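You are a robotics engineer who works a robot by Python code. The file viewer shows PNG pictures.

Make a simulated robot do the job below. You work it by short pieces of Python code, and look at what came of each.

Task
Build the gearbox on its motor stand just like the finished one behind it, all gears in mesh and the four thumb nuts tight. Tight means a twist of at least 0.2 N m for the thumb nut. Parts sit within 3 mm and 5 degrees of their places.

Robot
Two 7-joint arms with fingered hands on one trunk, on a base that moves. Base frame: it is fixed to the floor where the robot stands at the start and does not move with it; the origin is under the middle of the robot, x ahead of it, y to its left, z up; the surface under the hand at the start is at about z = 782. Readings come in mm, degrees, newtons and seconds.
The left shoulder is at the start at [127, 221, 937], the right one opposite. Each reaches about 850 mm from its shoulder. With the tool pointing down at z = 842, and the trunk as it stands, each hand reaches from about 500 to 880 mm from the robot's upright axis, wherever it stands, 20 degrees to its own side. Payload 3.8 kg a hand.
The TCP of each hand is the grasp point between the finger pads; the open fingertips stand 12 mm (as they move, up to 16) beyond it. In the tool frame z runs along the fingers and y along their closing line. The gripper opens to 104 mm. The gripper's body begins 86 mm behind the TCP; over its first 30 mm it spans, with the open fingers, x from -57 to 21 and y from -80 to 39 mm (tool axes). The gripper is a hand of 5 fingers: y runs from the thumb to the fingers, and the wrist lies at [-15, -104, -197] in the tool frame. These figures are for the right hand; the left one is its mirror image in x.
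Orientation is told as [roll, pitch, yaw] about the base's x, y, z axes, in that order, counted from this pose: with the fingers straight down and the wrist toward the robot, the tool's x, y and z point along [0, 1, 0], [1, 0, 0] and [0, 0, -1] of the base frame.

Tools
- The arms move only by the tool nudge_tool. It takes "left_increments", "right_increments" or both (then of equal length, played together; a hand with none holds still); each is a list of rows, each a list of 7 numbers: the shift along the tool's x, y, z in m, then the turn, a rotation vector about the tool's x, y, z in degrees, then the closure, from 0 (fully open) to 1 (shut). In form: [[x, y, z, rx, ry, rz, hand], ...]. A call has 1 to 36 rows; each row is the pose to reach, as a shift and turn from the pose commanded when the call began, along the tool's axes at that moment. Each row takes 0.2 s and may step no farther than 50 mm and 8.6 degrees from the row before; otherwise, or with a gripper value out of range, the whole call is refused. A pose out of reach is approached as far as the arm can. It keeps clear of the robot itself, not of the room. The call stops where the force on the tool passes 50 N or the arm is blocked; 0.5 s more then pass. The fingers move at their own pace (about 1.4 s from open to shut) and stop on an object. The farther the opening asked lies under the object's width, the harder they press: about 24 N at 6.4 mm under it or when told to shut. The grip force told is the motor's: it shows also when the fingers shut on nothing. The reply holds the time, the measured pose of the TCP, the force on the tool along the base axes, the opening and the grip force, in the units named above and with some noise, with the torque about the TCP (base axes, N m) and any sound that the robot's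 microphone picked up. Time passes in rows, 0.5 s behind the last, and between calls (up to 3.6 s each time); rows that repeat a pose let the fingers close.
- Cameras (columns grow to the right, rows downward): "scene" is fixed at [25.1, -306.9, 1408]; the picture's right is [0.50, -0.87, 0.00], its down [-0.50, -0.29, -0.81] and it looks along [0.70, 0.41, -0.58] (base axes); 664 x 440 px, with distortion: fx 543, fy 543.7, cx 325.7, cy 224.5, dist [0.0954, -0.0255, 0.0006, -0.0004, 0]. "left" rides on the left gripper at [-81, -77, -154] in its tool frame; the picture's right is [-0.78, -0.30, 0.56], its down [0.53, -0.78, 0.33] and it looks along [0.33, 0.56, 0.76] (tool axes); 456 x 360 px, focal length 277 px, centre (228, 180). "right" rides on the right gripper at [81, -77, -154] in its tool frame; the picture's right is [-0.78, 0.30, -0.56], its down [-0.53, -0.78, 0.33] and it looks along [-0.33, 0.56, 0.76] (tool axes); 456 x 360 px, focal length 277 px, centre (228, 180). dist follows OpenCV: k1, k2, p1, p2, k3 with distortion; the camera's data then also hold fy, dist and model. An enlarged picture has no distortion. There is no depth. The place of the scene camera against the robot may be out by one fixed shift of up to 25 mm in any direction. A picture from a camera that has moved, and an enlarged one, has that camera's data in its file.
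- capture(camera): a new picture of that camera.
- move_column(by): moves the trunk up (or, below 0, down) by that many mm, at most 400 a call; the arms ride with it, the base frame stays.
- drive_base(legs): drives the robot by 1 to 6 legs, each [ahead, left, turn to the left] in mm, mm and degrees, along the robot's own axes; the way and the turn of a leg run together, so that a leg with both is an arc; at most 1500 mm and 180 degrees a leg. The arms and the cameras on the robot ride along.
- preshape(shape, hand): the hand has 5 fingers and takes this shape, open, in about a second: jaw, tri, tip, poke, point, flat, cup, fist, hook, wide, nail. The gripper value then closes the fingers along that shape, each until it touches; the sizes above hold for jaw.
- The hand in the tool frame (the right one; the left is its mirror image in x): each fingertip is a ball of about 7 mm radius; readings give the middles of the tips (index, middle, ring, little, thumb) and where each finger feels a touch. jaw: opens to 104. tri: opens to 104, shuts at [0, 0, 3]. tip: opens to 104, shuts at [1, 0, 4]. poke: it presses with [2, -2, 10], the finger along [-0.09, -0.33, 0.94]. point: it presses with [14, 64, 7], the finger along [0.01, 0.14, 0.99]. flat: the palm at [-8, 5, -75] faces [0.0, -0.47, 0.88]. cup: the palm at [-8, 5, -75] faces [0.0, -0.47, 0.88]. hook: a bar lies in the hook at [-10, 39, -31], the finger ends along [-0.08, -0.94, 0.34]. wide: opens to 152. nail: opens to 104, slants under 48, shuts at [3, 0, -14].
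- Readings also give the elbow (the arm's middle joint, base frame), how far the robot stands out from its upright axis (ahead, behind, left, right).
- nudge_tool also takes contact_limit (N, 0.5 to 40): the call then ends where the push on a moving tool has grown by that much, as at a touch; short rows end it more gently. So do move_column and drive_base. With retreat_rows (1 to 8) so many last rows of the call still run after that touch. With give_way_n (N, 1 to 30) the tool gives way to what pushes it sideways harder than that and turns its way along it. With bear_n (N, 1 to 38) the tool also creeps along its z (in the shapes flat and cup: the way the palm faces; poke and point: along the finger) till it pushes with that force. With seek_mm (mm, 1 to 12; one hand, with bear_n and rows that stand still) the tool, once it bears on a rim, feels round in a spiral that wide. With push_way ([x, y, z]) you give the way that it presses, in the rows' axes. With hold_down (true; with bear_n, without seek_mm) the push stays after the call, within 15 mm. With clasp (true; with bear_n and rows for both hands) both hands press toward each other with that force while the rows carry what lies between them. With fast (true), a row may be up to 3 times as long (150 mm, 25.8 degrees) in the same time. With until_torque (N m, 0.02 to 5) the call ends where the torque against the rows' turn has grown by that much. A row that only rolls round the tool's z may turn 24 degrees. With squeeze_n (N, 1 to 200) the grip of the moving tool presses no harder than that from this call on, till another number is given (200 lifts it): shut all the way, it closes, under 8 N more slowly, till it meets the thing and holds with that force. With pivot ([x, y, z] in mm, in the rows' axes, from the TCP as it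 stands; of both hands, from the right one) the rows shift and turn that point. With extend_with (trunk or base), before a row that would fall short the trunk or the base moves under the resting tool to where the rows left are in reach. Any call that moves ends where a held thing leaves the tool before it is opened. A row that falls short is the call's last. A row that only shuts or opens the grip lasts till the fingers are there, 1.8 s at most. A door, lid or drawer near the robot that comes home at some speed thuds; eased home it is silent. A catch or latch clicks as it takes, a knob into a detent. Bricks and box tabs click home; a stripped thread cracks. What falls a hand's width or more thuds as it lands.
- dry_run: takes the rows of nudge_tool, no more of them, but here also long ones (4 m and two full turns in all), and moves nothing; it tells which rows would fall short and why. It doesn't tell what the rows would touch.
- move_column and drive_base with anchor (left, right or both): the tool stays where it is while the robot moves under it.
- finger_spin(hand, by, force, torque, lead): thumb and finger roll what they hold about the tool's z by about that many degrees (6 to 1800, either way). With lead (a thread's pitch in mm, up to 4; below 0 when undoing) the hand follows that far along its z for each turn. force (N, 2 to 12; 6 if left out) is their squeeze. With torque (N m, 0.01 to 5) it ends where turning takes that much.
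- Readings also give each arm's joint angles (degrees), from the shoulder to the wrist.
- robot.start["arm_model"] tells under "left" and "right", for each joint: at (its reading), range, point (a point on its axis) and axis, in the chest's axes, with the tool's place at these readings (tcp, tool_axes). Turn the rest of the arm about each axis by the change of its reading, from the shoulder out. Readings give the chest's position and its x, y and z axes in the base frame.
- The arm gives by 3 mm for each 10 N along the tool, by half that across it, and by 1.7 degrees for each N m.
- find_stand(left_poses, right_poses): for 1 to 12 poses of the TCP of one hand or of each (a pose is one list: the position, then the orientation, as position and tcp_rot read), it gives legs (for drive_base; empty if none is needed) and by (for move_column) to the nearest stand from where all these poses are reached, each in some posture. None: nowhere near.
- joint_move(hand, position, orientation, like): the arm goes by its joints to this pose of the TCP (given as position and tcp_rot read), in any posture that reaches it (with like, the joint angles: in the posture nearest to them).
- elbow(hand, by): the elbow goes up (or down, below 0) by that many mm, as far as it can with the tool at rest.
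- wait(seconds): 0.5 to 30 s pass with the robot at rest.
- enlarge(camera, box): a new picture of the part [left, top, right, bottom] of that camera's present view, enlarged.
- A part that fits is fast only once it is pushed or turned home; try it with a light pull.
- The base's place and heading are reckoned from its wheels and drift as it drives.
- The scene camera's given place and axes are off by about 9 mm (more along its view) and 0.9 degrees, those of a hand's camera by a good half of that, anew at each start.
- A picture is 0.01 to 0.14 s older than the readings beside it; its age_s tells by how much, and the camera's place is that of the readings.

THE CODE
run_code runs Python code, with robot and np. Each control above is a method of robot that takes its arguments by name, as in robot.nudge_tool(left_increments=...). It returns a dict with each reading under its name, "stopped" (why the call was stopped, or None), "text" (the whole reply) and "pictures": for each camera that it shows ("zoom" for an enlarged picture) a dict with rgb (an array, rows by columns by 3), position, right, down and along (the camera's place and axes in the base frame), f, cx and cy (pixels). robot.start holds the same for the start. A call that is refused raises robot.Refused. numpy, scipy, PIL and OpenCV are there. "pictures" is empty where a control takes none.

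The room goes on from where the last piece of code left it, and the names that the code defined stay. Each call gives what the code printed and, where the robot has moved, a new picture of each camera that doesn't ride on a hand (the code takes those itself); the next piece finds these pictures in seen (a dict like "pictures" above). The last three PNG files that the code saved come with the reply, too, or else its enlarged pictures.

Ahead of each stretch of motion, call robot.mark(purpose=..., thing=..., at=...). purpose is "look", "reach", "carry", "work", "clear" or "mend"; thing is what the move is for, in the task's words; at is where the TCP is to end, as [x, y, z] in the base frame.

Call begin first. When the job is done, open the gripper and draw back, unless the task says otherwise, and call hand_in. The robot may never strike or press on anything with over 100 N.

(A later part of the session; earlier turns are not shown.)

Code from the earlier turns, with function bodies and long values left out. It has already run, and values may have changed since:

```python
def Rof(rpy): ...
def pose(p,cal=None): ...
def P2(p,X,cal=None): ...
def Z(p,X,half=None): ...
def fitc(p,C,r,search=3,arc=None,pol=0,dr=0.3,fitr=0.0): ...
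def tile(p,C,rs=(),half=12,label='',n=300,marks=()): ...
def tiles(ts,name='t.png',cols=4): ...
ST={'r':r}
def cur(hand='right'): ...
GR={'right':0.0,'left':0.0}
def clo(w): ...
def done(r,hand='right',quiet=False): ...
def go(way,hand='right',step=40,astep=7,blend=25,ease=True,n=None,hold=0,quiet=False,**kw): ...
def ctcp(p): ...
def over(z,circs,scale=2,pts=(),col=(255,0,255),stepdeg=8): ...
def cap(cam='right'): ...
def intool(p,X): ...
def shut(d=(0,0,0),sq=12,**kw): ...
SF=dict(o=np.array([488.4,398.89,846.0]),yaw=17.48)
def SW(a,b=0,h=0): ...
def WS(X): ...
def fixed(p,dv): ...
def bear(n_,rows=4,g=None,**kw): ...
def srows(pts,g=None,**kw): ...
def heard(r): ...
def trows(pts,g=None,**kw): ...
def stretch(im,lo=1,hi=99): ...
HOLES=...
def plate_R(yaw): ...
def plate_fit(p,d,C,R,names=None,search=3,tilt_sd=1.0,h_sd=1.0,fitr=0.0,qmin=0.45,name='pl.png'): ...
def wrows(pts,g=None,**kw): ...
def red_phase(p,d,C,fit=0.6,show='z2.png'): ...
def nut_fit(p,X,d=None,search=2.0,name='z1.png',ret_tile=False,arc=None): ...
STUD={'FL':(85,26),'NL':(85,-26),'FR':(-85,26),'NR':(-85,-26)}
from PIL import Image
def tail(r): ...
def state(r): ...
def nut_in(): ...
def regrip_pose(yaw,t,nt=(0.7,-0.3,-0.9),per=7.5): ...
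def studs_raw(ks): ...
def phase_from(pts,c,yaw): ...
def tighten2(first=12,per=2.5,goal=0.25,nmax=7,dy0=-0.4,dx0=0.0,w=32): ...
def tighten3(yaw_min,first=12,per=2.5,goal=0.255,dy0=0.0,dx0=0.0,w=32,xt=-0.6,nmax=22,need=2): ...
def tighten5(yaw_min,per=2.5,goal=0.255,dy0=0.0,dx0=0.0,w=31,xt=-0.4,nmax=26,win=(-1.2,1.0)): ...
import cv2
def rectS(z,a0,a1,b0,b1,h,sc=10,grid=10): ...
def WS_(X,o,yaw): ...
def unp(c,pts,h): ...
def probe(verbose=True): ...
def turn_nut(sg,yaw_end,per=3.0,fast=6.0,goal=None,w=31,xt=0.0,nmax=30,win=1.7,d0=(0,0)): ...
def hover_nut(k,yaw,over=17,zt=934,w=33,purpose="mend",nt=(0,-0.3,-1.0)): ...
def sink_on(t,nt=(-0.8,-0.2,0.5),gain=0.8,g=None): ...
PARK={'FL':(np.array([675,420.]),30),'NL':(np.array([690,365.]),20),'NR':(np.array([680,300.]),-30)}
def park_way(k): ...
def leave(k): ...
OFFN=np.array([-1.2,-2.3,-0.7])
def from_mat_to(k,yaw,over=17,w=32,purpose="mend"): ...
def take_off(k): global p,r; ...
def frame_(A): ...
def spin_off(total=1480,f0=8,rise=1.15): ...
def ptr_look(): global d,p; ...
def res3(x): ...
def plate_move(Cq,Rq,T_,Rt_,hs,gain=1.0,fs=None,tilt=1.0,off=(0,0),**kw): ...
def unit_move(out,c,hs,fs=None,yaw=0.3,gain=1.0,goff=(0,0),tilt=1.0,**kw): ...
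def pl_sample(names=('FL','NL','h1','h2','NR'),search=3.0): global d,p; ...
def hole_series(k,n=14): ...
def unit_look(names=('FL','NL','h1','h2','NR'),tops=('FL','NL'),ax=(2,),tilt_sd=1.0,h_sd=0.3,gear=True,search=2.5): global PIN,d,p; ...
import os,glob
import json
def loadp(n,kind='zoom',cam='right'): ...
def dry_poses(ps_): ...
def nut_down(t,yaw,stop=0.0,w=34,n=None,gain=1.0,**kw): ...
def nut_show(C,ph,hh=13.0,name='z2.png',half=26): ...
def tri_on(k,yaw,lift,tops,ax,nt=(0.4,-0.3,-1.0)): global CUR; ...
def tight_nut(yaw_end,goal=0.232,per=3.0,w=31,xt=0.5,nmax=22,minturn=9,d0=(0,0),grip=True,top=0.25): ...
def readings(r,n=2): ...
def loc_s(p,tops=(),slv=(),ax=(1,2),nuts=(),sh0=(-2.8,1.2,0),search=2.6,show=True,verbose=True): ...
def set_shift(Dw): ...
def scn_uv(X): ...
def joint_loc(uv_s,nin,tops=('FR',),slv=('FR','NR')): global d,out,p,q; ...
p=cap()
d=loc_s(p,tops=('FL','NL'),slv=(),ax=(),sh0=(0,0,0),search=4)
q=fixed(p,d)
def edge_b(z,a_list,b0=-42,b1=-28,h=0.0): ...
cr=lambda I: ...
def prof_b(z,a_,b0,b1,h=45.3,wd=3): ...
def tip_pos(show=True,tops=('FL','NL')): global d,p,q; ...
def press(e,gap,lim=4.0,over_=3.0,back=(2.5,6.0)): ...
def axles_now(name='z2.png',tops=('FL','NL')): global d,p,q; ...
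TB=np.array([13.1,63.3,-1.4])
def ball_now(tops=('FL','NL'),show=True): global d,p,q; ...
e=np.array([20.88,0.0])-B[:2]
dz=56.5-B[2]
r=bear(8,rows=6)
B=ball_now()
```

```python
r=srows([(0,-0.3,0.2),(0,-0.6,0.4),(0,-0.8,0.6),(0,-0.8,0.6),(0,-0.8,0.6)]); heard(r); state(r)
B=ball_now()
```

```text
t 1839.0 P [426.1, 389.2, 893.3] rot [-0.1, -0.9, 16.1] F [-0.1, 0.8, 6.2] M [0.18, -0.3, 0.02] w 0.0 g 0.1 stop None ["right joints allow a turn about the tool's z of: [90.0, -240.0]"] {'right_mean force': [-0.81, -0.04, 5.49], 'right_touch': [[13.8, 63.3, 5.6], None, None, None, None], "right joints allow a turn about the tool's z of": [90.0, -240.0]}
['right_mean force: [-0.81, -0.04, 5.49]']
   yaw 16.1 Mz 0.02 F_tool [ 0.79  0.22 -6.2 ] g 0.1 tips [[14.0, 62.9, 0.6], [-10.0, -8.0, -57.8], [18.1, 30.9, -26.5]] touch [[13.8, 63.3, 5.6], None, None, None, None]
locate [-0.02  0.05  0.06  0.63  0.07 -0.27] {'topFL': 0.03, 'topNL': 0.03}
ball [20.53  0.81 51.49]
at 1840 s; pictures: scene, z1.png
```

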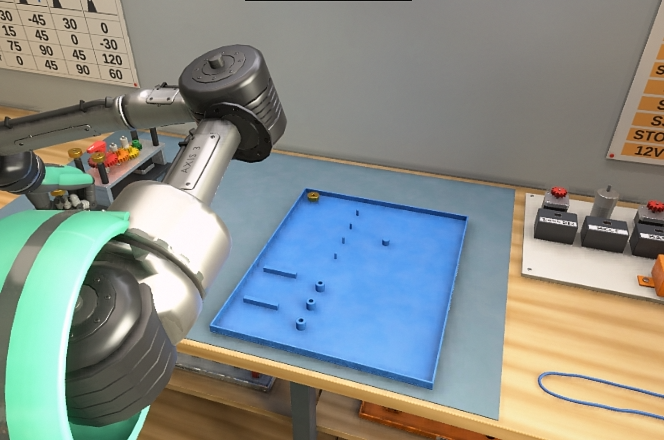

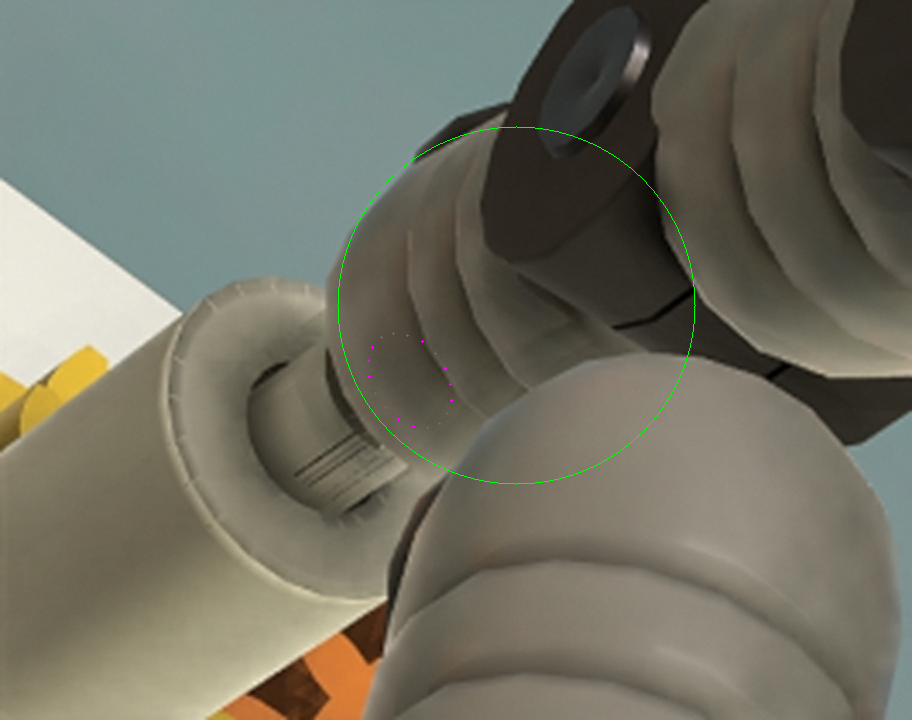

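```python
r=srows([(0,0,1.5),(0,0,4),(0,0,10),(0,0,20),(0,0,26)]); heard(r)
axles_now()
P0=cur()[0]; Tv=SW(-65.4,0,92.3)+OFFN
robot.mark(purpose='mend',thing='thumb nut',at=Tv.tolist())
r=go([(P0+[0,0,18],None),(Tv+[0,0,2],None),(Tv,None)],blend=15); heard(r)
r=done(robot.preshape(shape='tip',hand='right')); GR['right']=0.0; heard(r)
ptr_look()
d=loc_s(p,tops=('FL','FR','NR'),slv=(),ax=(),sh0=(0,0,0),search=4)
for nm,a_ in (('ax1',20.88),('ax2',-13.12)):
    X=SW(a_,0,45.4); z=fixed(Z(p,X),d); C,rr,s_=fitc(z,X,1.85,search=2,pol=-1); print(nm,WS(C)-[a_,0,45.4],s_)
Cq,Rq=plate_fit(p,d,SW(0,0,45.3),plate_R(SF['yaw']),names=('h1','h2','FR'),search=1.5,tilt_sd=0.05,h_sd=0.03)
print({k:np.round(WS(Cq+Rq@[a,b,0])-[a,b,0],2).tolist() for k,((a,b),r_) in HOLES.items()})
ph,c=red_phase(p,d,SW(-49.12,0,27.2),fit=1.2,show='z1.png')
```

```text
t 1843.2 P [425.7, 387.8, 916.7] rot [-0.3, -0.1, 15.9] F [-0.2, 0.2, 0.1] M [0.02, -0.02, 0.02] w 0.0 g 0.2 stop None ["right joints allow a turn about the tool's z of: [110.0, -240.0]"] {"right joints allow a turn about the tool's z of": [110.0, -240.0]}
[]
locate [ 0.02  0.04  0.02  1.01 -0.52 -0.24] {'topFL': 0.01, 'topNL': 0.01}
TCP [  5.21 -61.27  71.46]
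ax1 [ 0.61 -0.37 -0.  ] 15.102156
ax2 [ 0.25 -1.55 -0.  ] 3.1195884
plate far edge [(60, np.float64(25.55)), (45, np.float64(25.65)), (30, np.float64(25.65)), (15, np.float64(25.65)), (0, np.float64(27.65))]
stand edge [-38.62 -38.61 -38.6  -38.59 -38.59]
t 1846.2 P [507.8, 340.0, 937.8] rot [-0.2, -0.2, 16.1] F [-0.4, -0.3, -0.3] M [-0.02, -0.02, 0.01] w 0.0 g 0.1 stop None ["right joints allow a turn about the tool's z of: [120.0, -220.0]"] {"right joints allow a turn about the tool's z of": [120.0, -220.0]}
[]
t 1847.2 P [507.8, 339.8, 937.3] rot [-0.2, -0.2, 16.1] F [-0.2, 0.2, -0.4] M [0.02, 0.01, -0.01] w 96.2 g 0.1 stop None [] {}
[]
locate [ 0.05 -0.05  0.01  0.22 -0.52 -0.06] {'topFL': 0.02, 'topFR': 0.03, 'ax1': 0.36, 'ax2': 0.16}
TCP [-64.32   2.11  91.84]
stripe centre [-69.07   0.22] angle to +b 0.63 b at axle 0.00 area 29.25
locate [ 0.03  0.02  0.01 -0.1  -0.64 -0.07] {'topFL': 0.01, 'topFR': 0.05, 'topNR': 0.04}
ax1 [ 0.33 -0.01 -0.  ] 17.339119
ax2 [ 0.26 -0.08 -0.  ] 18.88701
plate moved [ 0.58  0.76 -0.    0.01  0.01 -0.42] {'h1': 0.06, 'h2': 0.26, 'FR': 0.6} yaw 15.78 slope along a 0.01 b -0.01
{'FL': [0.38, 1.39, 45.31], 'NL': [0.75, 1.39, 45.31], 'FR': [0.38, 0.16, 45.28], 'NR': [0.76, 0.16, 45.29], 'h1': [0.57, 0.92, 45.3], 'h2': [0.57, 0.68, 45.3], 'big': [0.57, 0.42, 45.29]}
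26 n 87 centre [-49.28   0.45  27.2 ] phase 0.23 half widths {np.float64(-1.0): np.float64(1.5), np.float64(-0.5): np.float64(1.45), np.float64(0.0): np.float64(1.34), np.float64(0.5): np.float64(1.17), np.float64(1.0): np.float64(0.97)} mad 0.040
at 1850 s; pictures: scene, loc.png, pl.png, z1.png
```

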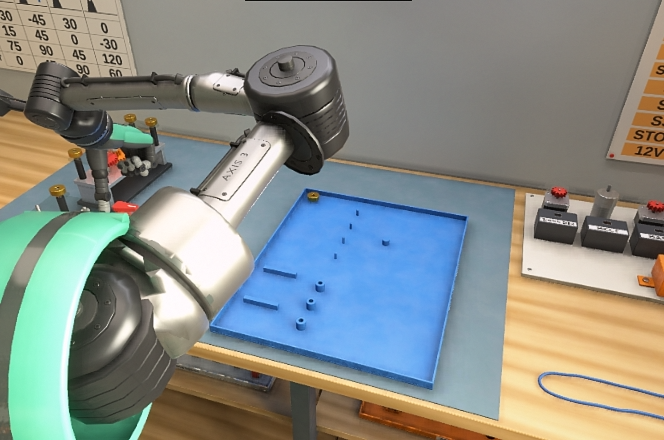

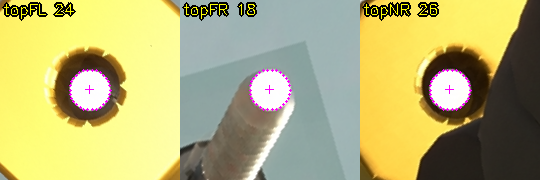

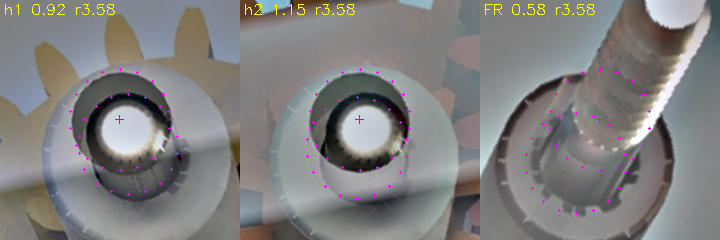

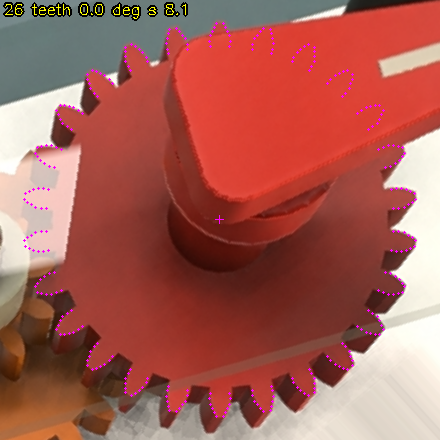

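```python
JS={}
for f in glob.glob('pics/*zoom.json'):
    JS[int(os.path.basename(f).split('_')[0])]=json.load(open(f))
def find(pos,tol,X,lo=0,hi=10**9,fmin=1200):
    o=[]
    for n in sorted(JS):
        j=JS[n]
        if lo<=n<=hi and np.linalg.norm(np.array(j['position'])-pos)<tol and j['f']>fmin:
            v=np.array(X)-j['position']; u=v@j['right']/(v@j['along'])*j['f']+j['cx']; w=v@j['down']/(v@j['along'])*j['f']+j['cy']
            if abs(u-228)<110 and abs(w-180)<110: o.append((n,round(j['position'][2],1)))
    return o
print('ax2 from NR, first round',find(np.array([493,422,1058.]),14,SW(-13.12,0,45.4),hi=3900))
print('FR from NR, first round',find(np.array([493,422,1058.]),14,SW(-85,26,57),hi=3900))
print('FR from NR, now',find(np.array([527,207,1058.]),16,SW(-85,26,57),lo=4500))
print('ax1 from FL, now',find(np.array([380,462,1060.]),40,SW(20.88,0,45.4),lo=4380,hi=4560))
```

```text
ax2 from NR, first round [(3234, 1059.2), (3242, 1056.7), (3252, 1067.1), (3261, 1057.5), (3318, 1056.2), (3375, 1056.3), (3383, 1056.2), (3488, 1056.6), (3498, 1056.4), (3506, 1056.4), (3514, 1056.1), (3656, 1058.5), (3663, 1058.2)]
FR from NR, first round [(3232, 1059.2), (3239, 1056.7), (3249, 1067.1), (3258, 1057.5), (3315, 1056.2), (3372, 1056.3), (3380, 1056.2), (3485, 1056.6), (3495, 1056.4), (3503, 1056.4), (3511, 1056.1), (3654, 1058.5), (3661, 1058.2)]
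FR from NR, now [(4580, 1069.1), (4581, 1069.1), (4586, 1069.2), (4587, 1069.2), (4590, 1060.8), (4596, 1058.9), (4601, 1056.2)]
ax1 from FL, now [(4391, 1051.1), (4400, 1044.4), (4403, 1044.4), (4433, 1085.2), (4441, 1071.1), (4448, 1062.3), (4454, 1060.6), (4460, 1058.3), (4467, 1058.3), (4474, 1058.3), (4483, 1067.2), (4490, 1056.6), (4497, 1056.6), (4505, 1056.9), (4511, 1059.0), (4517, 1056.3), (4523, 1056.9), (4531, 1057.2), (4537, 1056.7)]
at 1850 s; pictures: none, as the robot has not moved
```

```python
def old_tile(n,X,r_,half=7,npx=300,search=7,h_tile=None):
    z=loadp(n); C,rr,s_=fitc(z,X,r_,search=search,pol=-1)
    if h_tile is not None:
        dv=np.r_[0,0,0,pose(z)[0].T@(X-C)]; z=fixed(z,dv); C=X+[0,0,h_tile]
    t_=np.ascontiguousarray(stretch(tile(z,C,half=half,n=npx))); cv2.putText(t_,str(n),(3,14),0,0.5,(255,255,0),1); return t_
ts=[old_tile(n,SW(-13.12,0,45.4),1.85) for n in (3242,3252,3261,3383,3514)]
ts+=[old_tile(n,SW(20.88,0,45.4),1.85,search=3) for n in (4454,4460,4474,4490,4537)]
ts+=[old_tile(n,SW(-85,26,57.35),2.0,half=14,h_tile=-12.05) for n in (3239,3249,3258,4596,4601)]
tiles(ts,'t.png',5)
```

```text
at 1850 s; pictures: t.png
```

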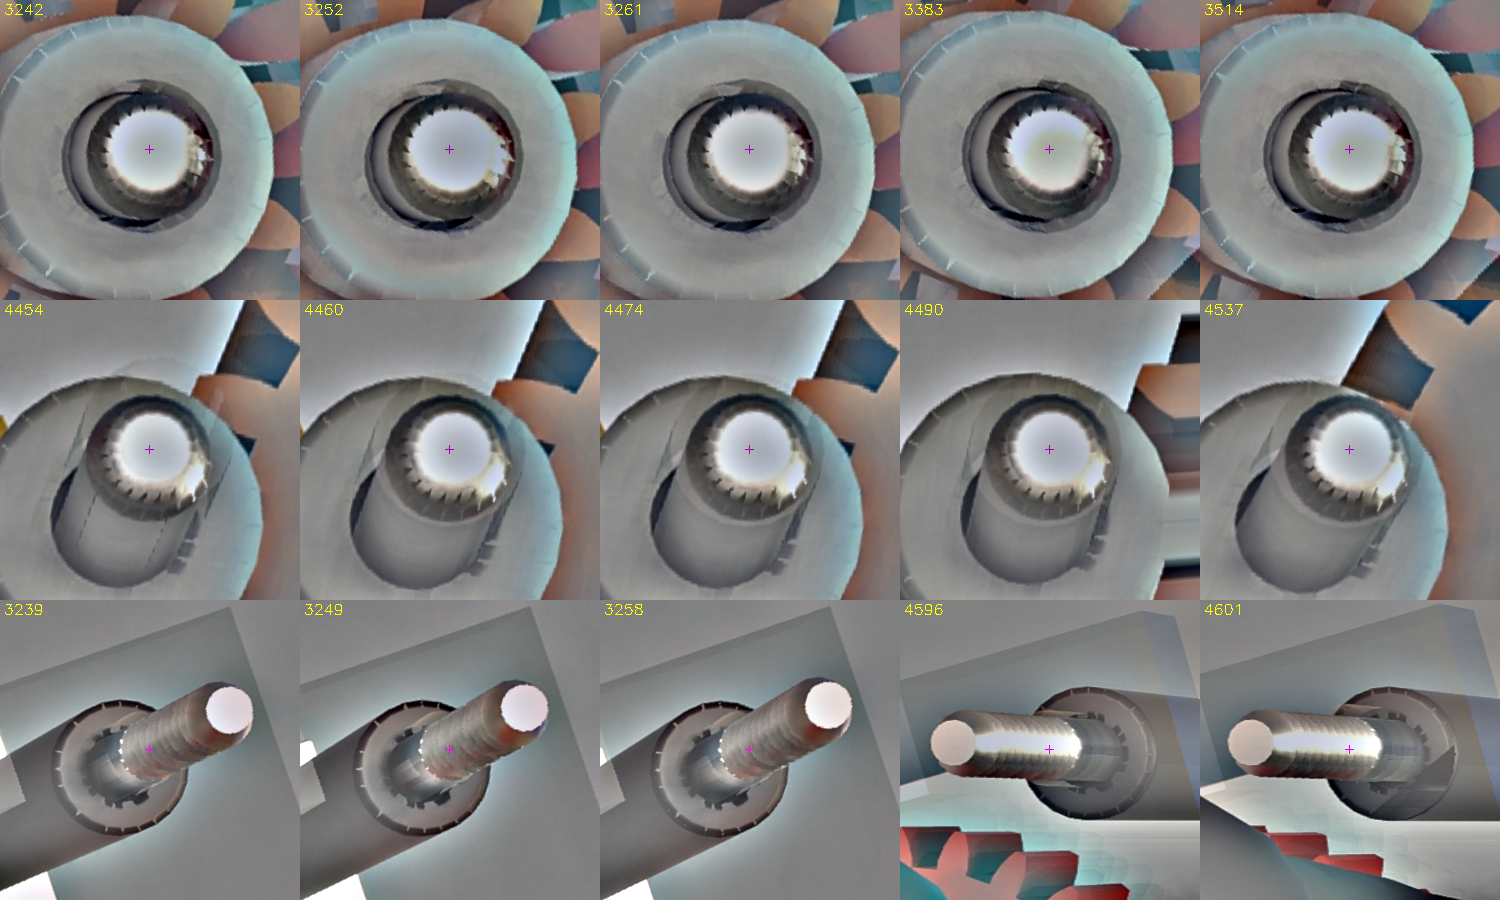

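```python
a1=find(np.array([376,477,1060.]),45,SW(20.88,0,45.4)+[0,-4,0],hi=3230,lo=2500); print(a1)
a2=find(np.array([337,525,1060.]),45,SW(20.88,0,45.4)+[0,-4,0],hi=3230,lo=2500); print(a2)
a3=find(np.array([493,422,1070.]),25,SW(-13.12,0,45.4)+[0,-2,0],hi=3243,lo=3100); print(a3)
al=sorted(set([x[0] for x in a1+a2+a3])); print(len(al))
ts=[]
for n in al[:30]:
    X=SW(20.88,0,45.4) if n not in [x[0] for x in a3] else SW(-13.12,0,45.4)
    t_=old_tile(n,X+[0,-2,0],1.85,npx=240,search=5); cv2.putText(t_,'%.0f %.0f %.0f'%tuple(JS[n]['position']),(3,232),0,0.45,(255,255,0),1); ts.append(t_)
tiles(ts,'t.png',6)
```

```text
[(2571, 1057.4), (2598, 1053.2), (2749, 1065.8), (2754, 1065.8), (2767, 1065.8), (2788, 1053.7), (2799, 1051.1), (2843, 1079.8), (2844, 1079.8), (2845, 1079.8), (2851, 1079.8), (2862, 1072.6), (2873, 1063.9), (2881, 1062.8), (2889, 1061.8), (2897, 1058.6), (2906, 1057.9), (2912, 1057.9), (2924, 1071.4), (2939, 1055.8), (2951, 1056.9)]
[]
[(3214, 1086.0), (3219, 1086.0), (3226, 1073.0), (3234, 1059.2), (3242, 1056.7)]
26
at 1850 s; pictures: t.png
```

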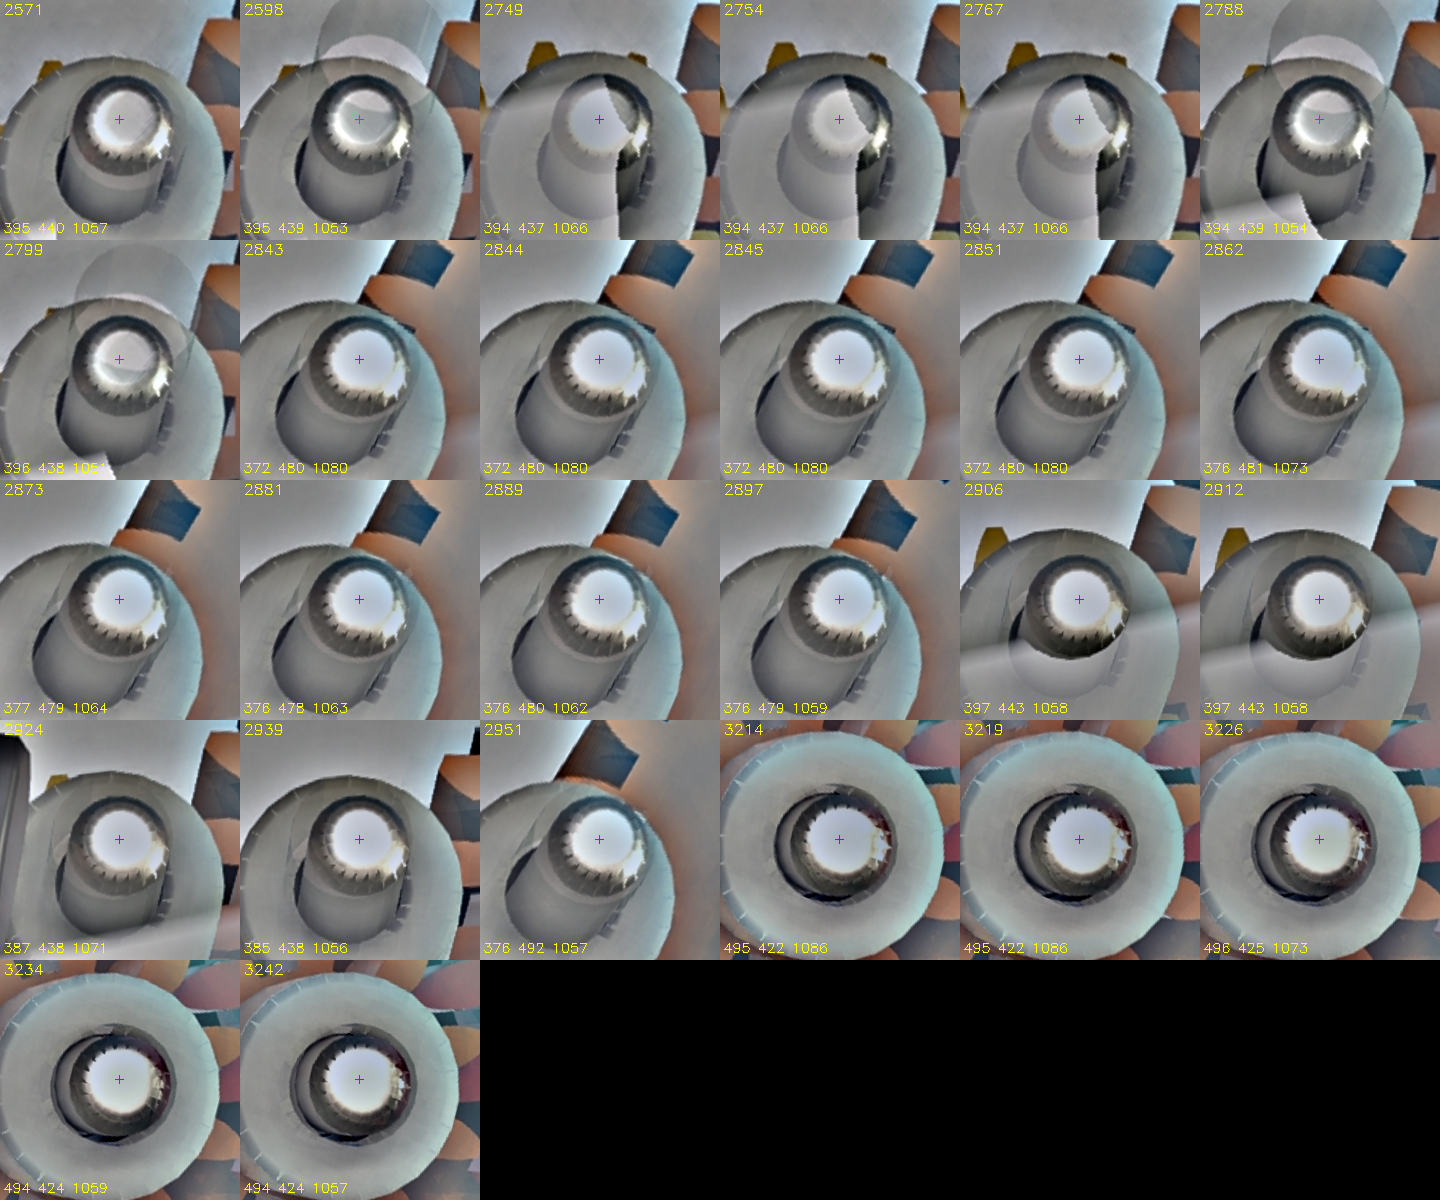

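```python
k='NR'; Tn=SW(*STUD[k],59.2)-Rof([0,0,-45])@np.array([0.2,0,0.3])+OFFN
robot.mark(purpose='mend',thing='thumb nut',at=Tn.tolist())
r=go([(Tn+[0,0,33],-45,clo(33)),(Tn+[0,0,17],-45,clo(33))],blend=8); heard(r)
CUR={'k':'NR','tops':('FR','NR'),'ax':()}
t,ph=probe()
r=sink_on(t,nt=(0.2,0,2.4),g=clo(32)); heard(r); t,ph=probe(); state(r)
```

```text
t 1853.4 P [482.4, 311.9, 921.1] rot [-0.3, 0.2, -45.1] F [0.3, 0.1, 1.5] M [0.02, -0.01, -0.02] w 31.8 g 0.0 stop None ["right joints allow a turn about the tool's z of: [60.0, -300.0]"] {"right joints allow a turn about the tool's z of": [60.0, -300.0]}
[]
   stud in tool [ 1.42  2.43 18.66] s 25 ph 4.0 (8.3) OFF [-2.2  -3.13 -0.58]
t 1855.9 P [486.1, 310.9, 904.0] rot [-0.3, 0.1, -44.8] F [0.3, -0.3, -0.4] M [0.03, 0.05, -0.04] w 34.1 g 0.0 stop None ["right joints allow a turn about the tool's z of: [50.0, -300.0]"] {"right joints allow a turn about the tool's z of": [50.0, -300.0]}
[]
   stud in tool [ 0.36 -0.13  2.58] s 25 ph 3.5 (8.2) OFF [-0.93 -3.05 -1.57]
   yaw -44.8 Mz -0.04 F_tool [0.   0.42 0.4 ] g 0.0 tips [[0.6, 22.4, 4.6], [-9.1, -4.0, -47.1], [0.8, -23.8, 3.9]] touch None
at 1857 s; pictures: scene, z1.png
```

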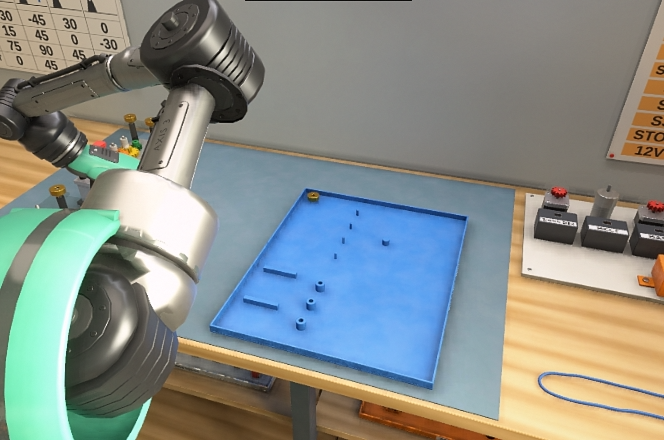

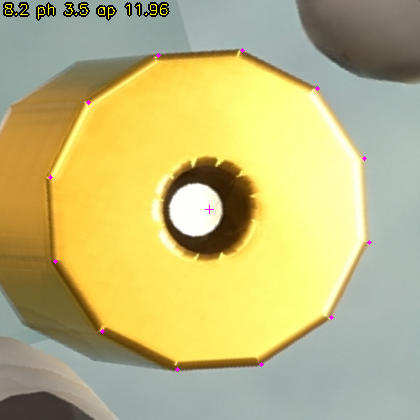

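```python
def spin_off(total=1480,f0=8,rise=1.15):
    got=0; i=0
    while got<total-20 and i<6:
        r=robot.finger_spin(hand='right',by=-min(600,total-got+15),force=f0 if i==0 else 5); done(r,quiet=True); tail(r); GR['right']=clo(r['right_gripper_width'])
        n_=-float([l for l in r['text'].split('\n') if l.startswith('fingers rolled')][0].split(':')[1]); got+=n_; i+=1
        if r['stopped'] or n_<100 and got<total-100: print('halt'); break
        if got<total-20: r=trows([(0,0,-n_/360*rise)])
    print('rolled',got); return got
got=spin_off(1340,f0=7,rise=0.95)
p=cap(); d=loc_s(p,tops=('FR',),slv=(),ax=(2,),sh0=(0,0,0),search=3); q=fixed(p,d)
out=nut_fit(p,SW(-85,-26,63.3),d=d); print(WS(out[0]),intool(q,out[0]),out[1:4],WS(ctcp(q)[0]))
```

```text
['fingers rolled: -458.0', 'strokes: 12']
t 1886.0 P [485.4, 309.8, 906.0] rot [-0.3, 0.1, -44.8] F [-0.8, -0.4, -0.3] M [0.01, 0.03, 0.01] w 23.7 g 0.0 stop None ["right joints allow a turn about the tool's z of: [60.0, -300.0]"] {"right joints allow a turn about the tool's z of": [60.0, -300.0]}
['fingers rolled: -447.0', 'strokes: 12']
t 1913.3 P [484.9, 311.0, 906.0] rot [-0.3, 0.1, -44.8] F [-0.3, 0.7, 0.2] M [0.01, -0.02, -0.02] w 23.7 g 5.1 stop None ["right joints allow a turn about the tool's z of: [60.0, -300.0]"] {'right_touch': [[-0.5, 12.3, 3.0], None, None, None, [1.0, -11.6, 2.0]], "right joints allow a turn about the tool's z of": [60.0, -300.0]}
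['fingers rolled: -448.0', 'strokes: 12']
rolled 1353.0
locate [ 0.01 -0.03 -0.08 -0.18  0.86 -0.34] {'topFR': 0.03, 'ax2': 0.25}
[-85.29 -26.25  63.3 ] [ 0.23 -0.36 -1.41] (np.float64(21.5), np.float32(8.073278), 11.88) [-85.72 -26.28  61.89]
at 1939 s; pictures: scene, loc.png, z1.png
```

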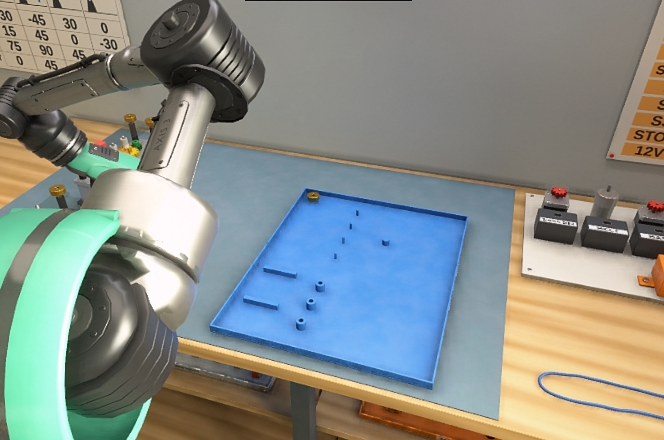

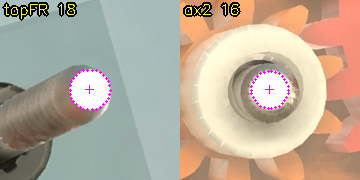

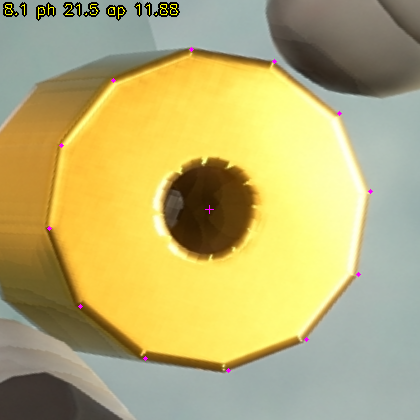

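```python
print(PARK)
ok=take_off('NR'); print(ok)
if ok: r=leave('NR')
```

```text
{'FL': (array([675., 420.]), 30), 'NL': (array([690., 365.]), 20), 'NR': (array([665., 295.]), -35)}
t 1942.1 P [485.3, 312.2, 906.2] rot [-0.3, 0.1, -44.8] F [-1.2, 0.7, -0.2] M [0.01, 0.02, 0.0] w 22.6 g 5.0 stop None ["right joints allow a turn about the tool's z of: [60.0, -300.0]"] {'right_mean force': [-0.45, 0.23, 0.0], 'right_touch': [[-0.3, 12.2, 2.8], None, None, None, [-0.3, -11.2, 2.8]], "right joints allow a turn about the tool's z of": [60.0, -300.0]}
[[-0.2, 16.7, 3.1], [-8.9, -3.6, -52.9], [-23.7, -6.9, -60.7], [-35.7, -8.2, -65.6], [-0.3, -17.4, 3.4]]
t 1943.8 P [485.9, 310.0, 920.9] rot [-0.2, 0.1, -45.0] F [-0.7, 0.6, -0.3] M [0.02, -0.01, 0.01] w 21.0 g 4.4 stop None ["right joints allow a turn about the tool's z of: [60.0, -300.0]"] {'right_touch': [[0.5, 11.6, 3.9], None, None, None, [0.1, -10.5, 3.0]], "right joints allow a turn about the tool's z of": [60.0, -300.0]}
[]
t 1946.3 P [667.2, 296.5, 804.4] rot [0.2, 0.0, -35.0] F [0.4, -0.1, 0.0] M [0.02, 0.0, 0.01] w 21.0 g 4.7 stop None ["right joints allow a turn about the tool's z of: [40.0, -80.0]"] {'right_touch': [[-0.3, 11.8, 3.8], None, None, None, [0.0, -10.2, 2.6]], "right joints allow a turn about the tool's z of": [40.0, -80.0]}
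[]
t 1948.1 P [665.8, 296.5, 795.1] rot [0.2, 0.0, -35.0] F [0.3, -0.3, 0.9] M [0.01, 0.01, 0.02] w 21.0 g 5.1 stop stopped in row 6 (right hand): the force on the tool changed by as much as was asked; the commanded pose now lies on the row's line, as far along as the tool got ["right joints allow a turn about the tool's z of: [40.0, -80.0]", "stopped in row 6 (right hand): the force on the tool changed by as much as was asked; the commanded pose now lies on the row's line, as far along as the tool got"] {'right_touch': [[0.8, 12.1, 4.3], None, None, None, [-0.1, -10.8, 3.0]], "right joints allow a turn about the tool's z of": [40.0, -80.0]}
['stopped in row 6 (right hand): the force on the tool changed by as much as was asked; the ']
True
(array([665.8, 296.5, 795.1]), -35.0, array([ 0.65,  1.04, -0.8 ]), np.float64(1.0))
t 1950.0 P [666.0, 296.4, 794.6] rot [0.2, 0.0, -35.0] F [0.0, -0.5, 0.7] M [-0.02, 0.01, 0.0] w 31.8 g 0.1 stop None ["right joints allow a turn about the tool's z of: [40.0, -80.0]"] {'right_mean force': [-0.12, 0.11, 0.54], "right joints allow a turn about the tool's z of": [40.0, -80.0]}
at 1950 s; pictures: scene, z1.png
```

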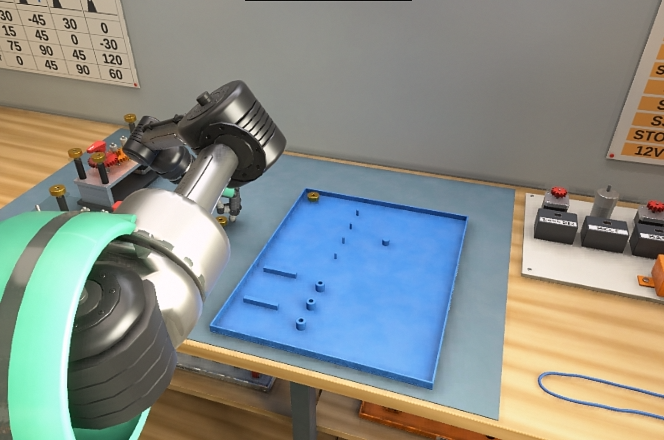

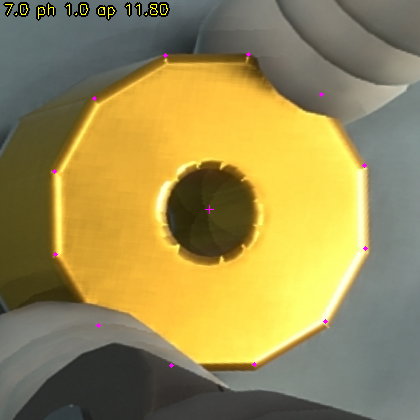

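```python
r=from_mat_to('FL',35,over=14,w=40)
r=done(robot.preshape(shape='tri',hand='right')); GR['right']=0.0
CUR={'k':'FL','tops':('FL','NL'),'ax':()}
r=trows([(0,0,0.5,clo(32))]); t,ph=probe()
r=sink_on(t,nt=(-0.4,-0.5,1.0)); heard(r); t,ph=probe()
```

```text
t 1954.6 P [489.8, 490.3, 919.1] rot [-0.1, 0.1, 34.8] F [-0.3, 0.2, -0.2] M [0.03, 0.01, -0.03] w 38.8 g 0.0 stop None ["right joints allow a turn about the tool's z of: [70.0, -110.0]"] {"right joints allow a turn about the tool's z of": [70.0, -110.0]}
[]
off aim [1.01 0.69 2.46]
t 1955.6 P [489.5, 490.4, 918.9] rot [-0.1, 0.1, 34.8] F [0.3, 0.2, 0.0] M [0.0, 0.03, 0.03] w 96.2 g 0.1 stop None [] {}
t 1957.6 P [489.9, 489.7, 917.3] rot [-0.1, 0.1, 34.8] F [-0.5, -0.2, 0.4] M [0.0, 0.01, 0.02] w 32.1 g 0.1 stop None ["right joints allow a turn about the tool's z of: [70.0, -110.0]"] {"right joints allow a turn about the tool's z of": [70.0, -110.0]}
   stud in tool [-0.28 -1.83 15.14] s 19 ph 16.5 (7.6) OFF [-1.16 -3.69 -0.81]
t 1960.0 P [488.1, 490.3, 903.1] rot [0.0, 0.1, 34.8] F [0.5, -0.2, 0.1] M [0.03, -0.03, -0.02] w 32.1 g 0.0 stop None ["right joints allow a turn about the tool's z of: [70.0, -110.0]"] {"right joints allow a turn about the tool's z of": [70.0, -110.0]}
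[]
   stud in tool [-0.76  0.07  1.51] s 16 ph 17.5 (8.1) OFF [-0.96 -2.46 -1.4 ]
at 1961 s; pictures: scene, z1.png
```

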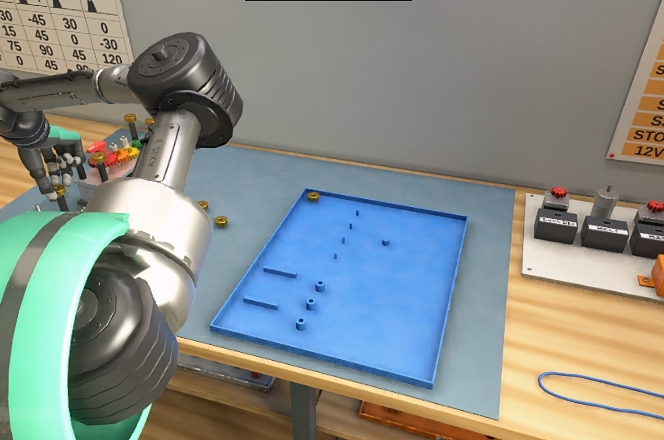

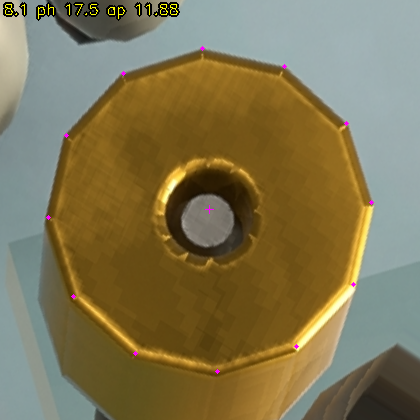

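```python
h=turn_nut(-1,85,per=3.0,fast=4.0,xt=-0.5,win=1.9,d0=(0,0.2))
```

```text
yaw 34.8 Mz 0.02 F_tool [ 0.77 -0.93 -0.9 ] g 18.1 tips [[9.4, 14.1, 4.1], [-8.4, 13.4, 4.1], [0.4, -16.9, 3.5]] touch [[9.0, 9.7, 4.5], [-6.8, 9.7, 4.9], None, None, [-0.5, -12.5, 3.2]]
   stud in tool [-0.96  0.26  1.94] s 17 ph 17.0 (5.5) OFF [-0.81 -2.42 -1.63]
   yaw 40.1 Mz 0.01 F_tool [-0.72 -1.78  0.7 ] g 17.2 tips [[7.5, 14.1, 3.4], [-9.4, 13.4, 4.4], [0.4, -16.9, 3.5]] touch [[7.3, 10.3, 4.5], [-6.6, 8.9, 3.6], None, None, [0.9, -13.3, 3.6]]
   stud in tool [-0.44 -0.12  1.43] s 17 ph 16.0 (5.4) OFF [-1.36 -2.26 -1.42]
   yaw 44.2 Mz -0.04 F_tool [-0.16 -1.13  0.3 ] g 24.2 tips [[8.3, 14.1, 4.4], [-9.4, 13.4, 4.4], [0.7, -16.5, 3.3]] touch [[6.7, 10.7, 3.7], [-7.2, 9.3, 4.0], None, None, [0.5, -12.4, 2.9]]
   stud in tool [-0.27  0.2   1.19] s 17 ph 16.0 (5.1) OFF [-1.12 -2.08 -1.28]
   yaw 47.4 Mz -0.06 F_tool [-0.73 -1.09  0.8 ] g 24.0 tips [[8.3, 14.1, 4.4], [-9.4, 13.4, 4.4], [0.7, -15.5, 2.6]] touch [[6.2, 11.5, 5.1], [-6.7, 9.7, 4.1], None, None, [1.2, -12.1, 3.3]]
   stud in tool [0.16 0.06 0.9 ] s 17 ph 17.0 (4.9) OFF [-2.55 -2.58 -1.09]
   yaw 50.3 Mz -0.07 F_tool [-1.32 -2.54  0.41] g 24.1 tips [[7.6, 14.2, 4.0], [-10.0, 11.9, 3.7], [0.7, -15.5, 2.6]] touch [[5.2, 10.9, 4.4], [-6.5, 9.3, 3.7], None, None, [0.3, -12.7, 3.0]]
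   stud in tool [-0.45 -0.15  1.37] s 17 ph 19.0 (5.0) OFF [-2.36 -2.69 -1.45]
   yaw 53.1 Mz -0.15 F_tool [ 0.3 -2.6 -0.4] g 24.2 tips [[7.6, 14.2, 4.0], [-10.0, 11.9, 3.7], [-1.1, -16.2, 2.0]] touch [[5.1, 10.6, 4.6], [-7.0, 9.1, 4.2], None, None, [0.2, -12.5, 2.2]]
   stud in tool [-0.33 -2.54  1.01] s 17 ph 20.5 (4.3) OFF [-3.03 -4.33 -1.09]
   yaw 57.1 Mz -0.18 F_tool [-1.5  -3.79  0.21] g 23.6 tips [[7.6, 14.2, 4.0], [-10.0, 11.9, 3.7], [-0.5, -15.5, 2.2]] touch [[5.2, 10.4, 4.9], [-6.8, 9.6, 3.5], None, None, [-0.1, -11.2, 1.8]]
   stud in tool [-0.09  0.04  1.41] s 17 ph 18.0 (5.1) OFF [-2.28 -2.68 -1.6 ]
   yaw 60.0 Mz -0.11 F_tool [-1.93 -0.73 -1.09] g 23.8 tips [[7.5, 14.5, 3.6], [-9.4, 13.3, 3.8], [-1.3, -17.7, 3.5]] touch [[5.0, 11.1, 3.9], [-6.9, 9.5, 4.4], None, None, [-0.8, -11.7, 2.7]]
   stud in tool [-0.36 -0.2   1.34] s 15 ph 25.5 (5.0) OFF [-2.04 -4.3  -1.62]
   yaw 64.3 Mz -0.11 F_tool [-1.1  -0.91  0.1 ] g 24.2 tips [[5.3, 13.9, 4.0], [-9.1, 13.7, 4.2], [-4.1, -16.0, 1.0]] touch [[5.9, 10.4, 5.3], [-7.1, 10.1, 4.4], None, None, [-4.6, -10.7, 1.5]]
   stud in tool [-1.07 -0.33  1.23] s 14 ph 11.0 (4.8) OFF [-0.67 -3.32 -0.42]
END 0.109  bad
t 1983.3 P [487.9, 489.2, 903.5] rot [-0.3, 0.0, 64.5] F [-0.4, 0.0, 0.1] M [0.03, 0.01, -0.02] w 31.5 g 0.1 stop None ["right joints allow a turn about the tool's z of: [100.0, -80.0]"] {'right_mean force': [0.41, -0.35, -0.45], "right joints allow a turn about the tool's z of": [100.0, -80.0]}
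['right_mean force: [0.41, -0.35, -0.45]']
   stud in tool [-1.01 -0.55  2.08] s 14 ph 10.5 (7.2) OFF [-1.01 -3.83 -1.56]
[(-0.011, -1.0), (0.04, -1.0), (0.06, 0.0), (0.069, 2.0), (0.148, 3.5), (0.18, 1.0), (0.11, 8.5), (0.109, 24.0)] final ph 10.5
at 1984 s; pictures: scene, z1.png
```

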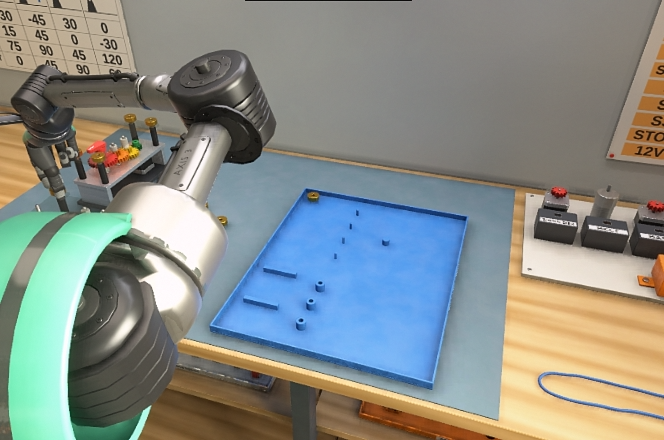

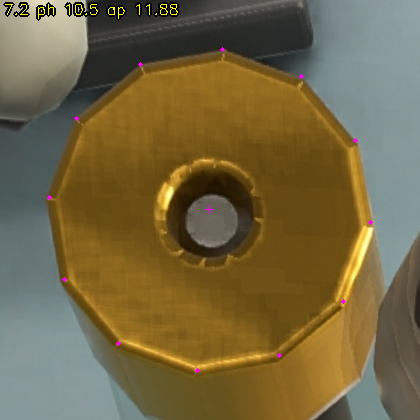

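```python
r=trows([(-0.6,-0.3,-5),(-1.2,-0.5,-10)])
r=done(robot.preshape(shape='tip',hand='right')); GR['right']=0.0
r=trows([(0,0,0.5,clo(32))]); t,ph=probe()
r=sink_on(t,nt=(0.2,0,2.3)); heard(r); t,ph=probe()
if abs(t[0])<1.5 and abs(t[1])<1.8:
    got=spin_off(1400,f0=11,rise=0.95)
    p=cap(); d=loc_s(p,tops=('NL',),slv=(),ax=(1,),sh0=(0,0,0),search=3); q=fixed(p,d)
    out=nut_fit(p,SW(85,26,63.3),d=d); print(WS(out[0]),intool(q,out[0]),out[1:4],WS(ctcp(q)[0]))
```

```text
t 1986.9 P [488.2, 488.8, 913.3] rot [-0.3, -0.1, 64.5] F [0.6, 0.2, 0.0] M [0.01, 0.0, 0.0] w 31.2 g 0.1 stop None ["right joints allow a turn about the tool's z of: [100.0, -80.0]"] {"right joints allow a turn about the tool's z of": [100.0, -80.0]}
t 1987.9 P [488.2, 488.9, 913.1] rot [-0.3, 0.0, 64.5] F [-0.1, 0.1, 0.0] M [-0.02, 0.0, -0.06] w 97.6 g 0.1 stop None [] {}
t 1990.1 P [488.2, 488.9, 913.1] rot [-0.3, 0.0, 64.5] F [-1.0, -0.7, 0.5] M [-0.01, 0.01, 0.03] w 30.7 g 0.0 stop None ["right joints allow a turn about the tool's z of: [100.0, -80.0]"] {"right joints allow a turn about the tool's z of": [100.0, -80.0]}
   stud in tool [ 0.56 -0.12 11.68] s 16 ph 10.5 (7.2) OFF [-1.99 -3.04 -1.57]
t 1992.6 P [489.1, 489.9, 902.5] rot [-0.2, 0.0, 64.5] F [-0.5, 0.6, -0.6] M [0.01, -0.02, 0.01] w 32.2 g 0.0 stop None ["right joints allow a turn about the tool's z of: [100.0, -80.0]"] {"right joints allow a turn about the tool's z of": [100.0, -80.0]}
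[]
   stud in tool [ 0.45 -1.04  0.82] s 15 ph 10.5 (7.2) OFF [-1.42 -2.84 -1.3 ]
['fingers rolled: -484.0', 'strokes: 12']
t 2021.2 P [488.1, 487.5, 905.7] rot [-0.3, 0.0, 64.5] F [-1.1, -2.0, 0.5] M [-0.01, 0.0, 0.02] w 23.2 g 10.7 stop None ["right joints allow a turn about the tool's z of: [100.0, -80.0]"] {'right_touch': [[-0.2, 12.3, 2.8], None, None, None, [-0.2, -12.2, 3.0]], "right joints allow a turn about the tool's z of": [100.0, -80.0]}
['fingers rolled: -462.0', 'strokes: 12']
t 2046.2 P [487.7, 489.4, 904.0] rot [-0.3, 0.0, 64.5] F [0.7, 0.1, -0.6] M [-0.02, 0.02, 0.01] w 24.4 g 0.0 stop None ["right joints allow a turn about the tool's z of: [100.0, -80.0]"] {"right joints allow a turn about the tool's z of": [100.0, -80.0]}
['fingers rolled: -465.0', 'strokes: 12']
rolled 1411.0
locate [-0.03  0.06  0.06  2.42 -0.91 -0.51] {'topNL': 0.03, 'ax1': 0.26}
[84.77 26.46 63.3 ] [-1.45  0.13 -1.4 ] (np.float64(26.0), np.float32(6.9187245), 12.12) [85.62 25.28 61.89]
at 2074 s; pictures: scene, loc.png, z1.png
```

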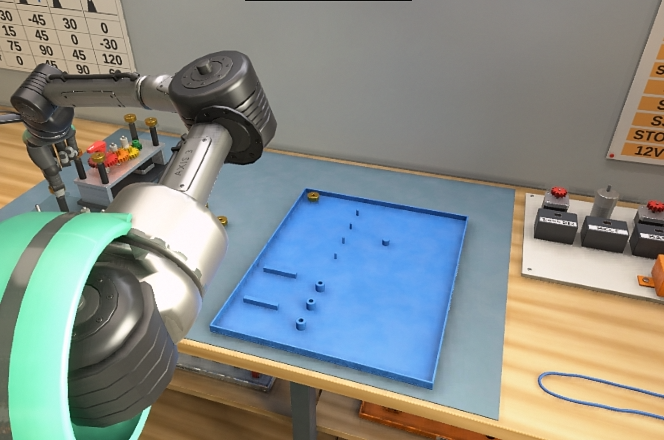

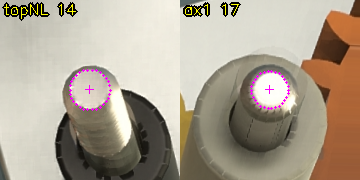

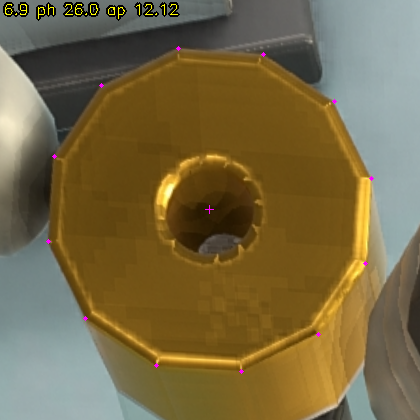

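```python
def take_off(k,d_=(0,0,0)):
    global p,r
    r=shut(d_,sq=5); print(r['right_fingertips'])
    r=trows([(0,0,-z_) for z_ in (1.5,3,5,7.5,10,13)],contact_limit=2.5); heard(r)
    if r['stopped']: return False
    Tn,way=park_way(k); robot.mark(purpose="mend",thing="thumb nut",at=(Tn-[0,0,10]).tolist())
    r=go(way,blend=22); heard(r)
    if r['stopped']: return False
    r=wrows([(0,0,-z_) for z_ in (3,5.5,7.5,9,10.5,12,13.5,15)],contact_limit=2); heard(r)
    p=cap(); return True
PARK['FL']=(np.array([675.,420.]),50)
ok=take_off('FL',(-1.2,0,0)); print(ok)
if ok: r=leave('FL')
```

```text
t 2077.2 P [487.8, 489.0, 905.2] rot [-0.3, 0.0, 64.5] F [0.8, 1.4, -0.1] M [0.02, -0.01, -0.02] w 20.8 g 5.3 stop None ["right joints allow a turn about the tool's z of: [100.0, -80.0]"] {'right_touch': [[0.6, 11.9, 3.4], None, None, None, [-2.7, -12.6, 3.2]], "right joints allow a turn about the tool's z of": [100.0, -80.0]}
[[-0.3, 15.4, 4.0], [-9.1, -3.0, -50.7], [-25.3, -7.0, -58.7], [-36.2, -7.4, -66.4], [-0.4, -17.7, 3.0]]
t 2078.8 P [489.1, 488.8, 919.1] rot [-0.3, 0.0, 64.5] F [0.9, 0.6, -0.2] M [0.02, -0.01, 0.01] w 19.3 g 5.2 stop None ["right joints allow a turn about the tool's z of: [100.0, -80.0]"] {'right_touch': [[0.6, 11.0, 4.4], None, None, None, [-0.6, -13.8, 3.1]], "right joints allow a turn about the tool's z of": [100.0, -80.0]}
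[]
t 2081.4 P [673.4, 420.1, 802.7] rot [0.3, 0.2, 50.0] F [0.6, 0.2, -0.5] M [-0.04, -0.04, 0.02] w 19.3 g 5.6 stop None ["right joints allow a turn about the tool's z of: [70.0, -40.0]"] {'right_touch': [[0.8, 11.3, 3.8], None, None, None, [-1.0, -12.7, 3.1]], "right joints allow a turn about the tool's z of": [70.0, -40.0]}
[]
t 2083.3 P [673.7, 419.1, 793.8] rot [0.3, 0.2, 50.0] F [-0.7, -0.7, 1.4] M [0.06, -0.02, -0.02] w 18.8 g 4.6 stop stopped in row 7 (right hand): the force on the tool changed by as much as was asked; the commanded pose now lies on the row's line, as far along as the tool got ["right joints allow a turn about the tool's z of: [70.0, -40.0]", "stopped in row 7 (right hand): the force on the tool changed by as much as was asked; the commanded pose now lies on the row's line, as far along as the tool got"] {'right_touch': [[1.7, 13.7, 7.2], None, None, None, [-0.9, -13.6, 3.1]], "right joints allow a turn about the tool's z of": [70.0, -40.0]}
['stopped in row 7 (right hand): the force on the tool changed by as much as was asked; the ']
True
(array([673.7, 419.1, 793.8]), 50.0, array([-1.57, -0.47, -0.81]), np.float64(18.5))
t 2085.2 P [672.9, 419.2, 793.5] rot [0.3, 0.2, 50.0] F [-0.9, -0.1, 0.3] M [0.0, -0.02, 0.0] w 36.3 g 0.1 stop None ["right joints allow a turn about the tool's z of: [70.0, -40.0]"] {'right_mean force': [-0.31, -0.6, 0.79], "right joints allow a turn about the tool's z of": [70.0, -40.0]}
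at 2085 s; pictures: scene, z1.png
```

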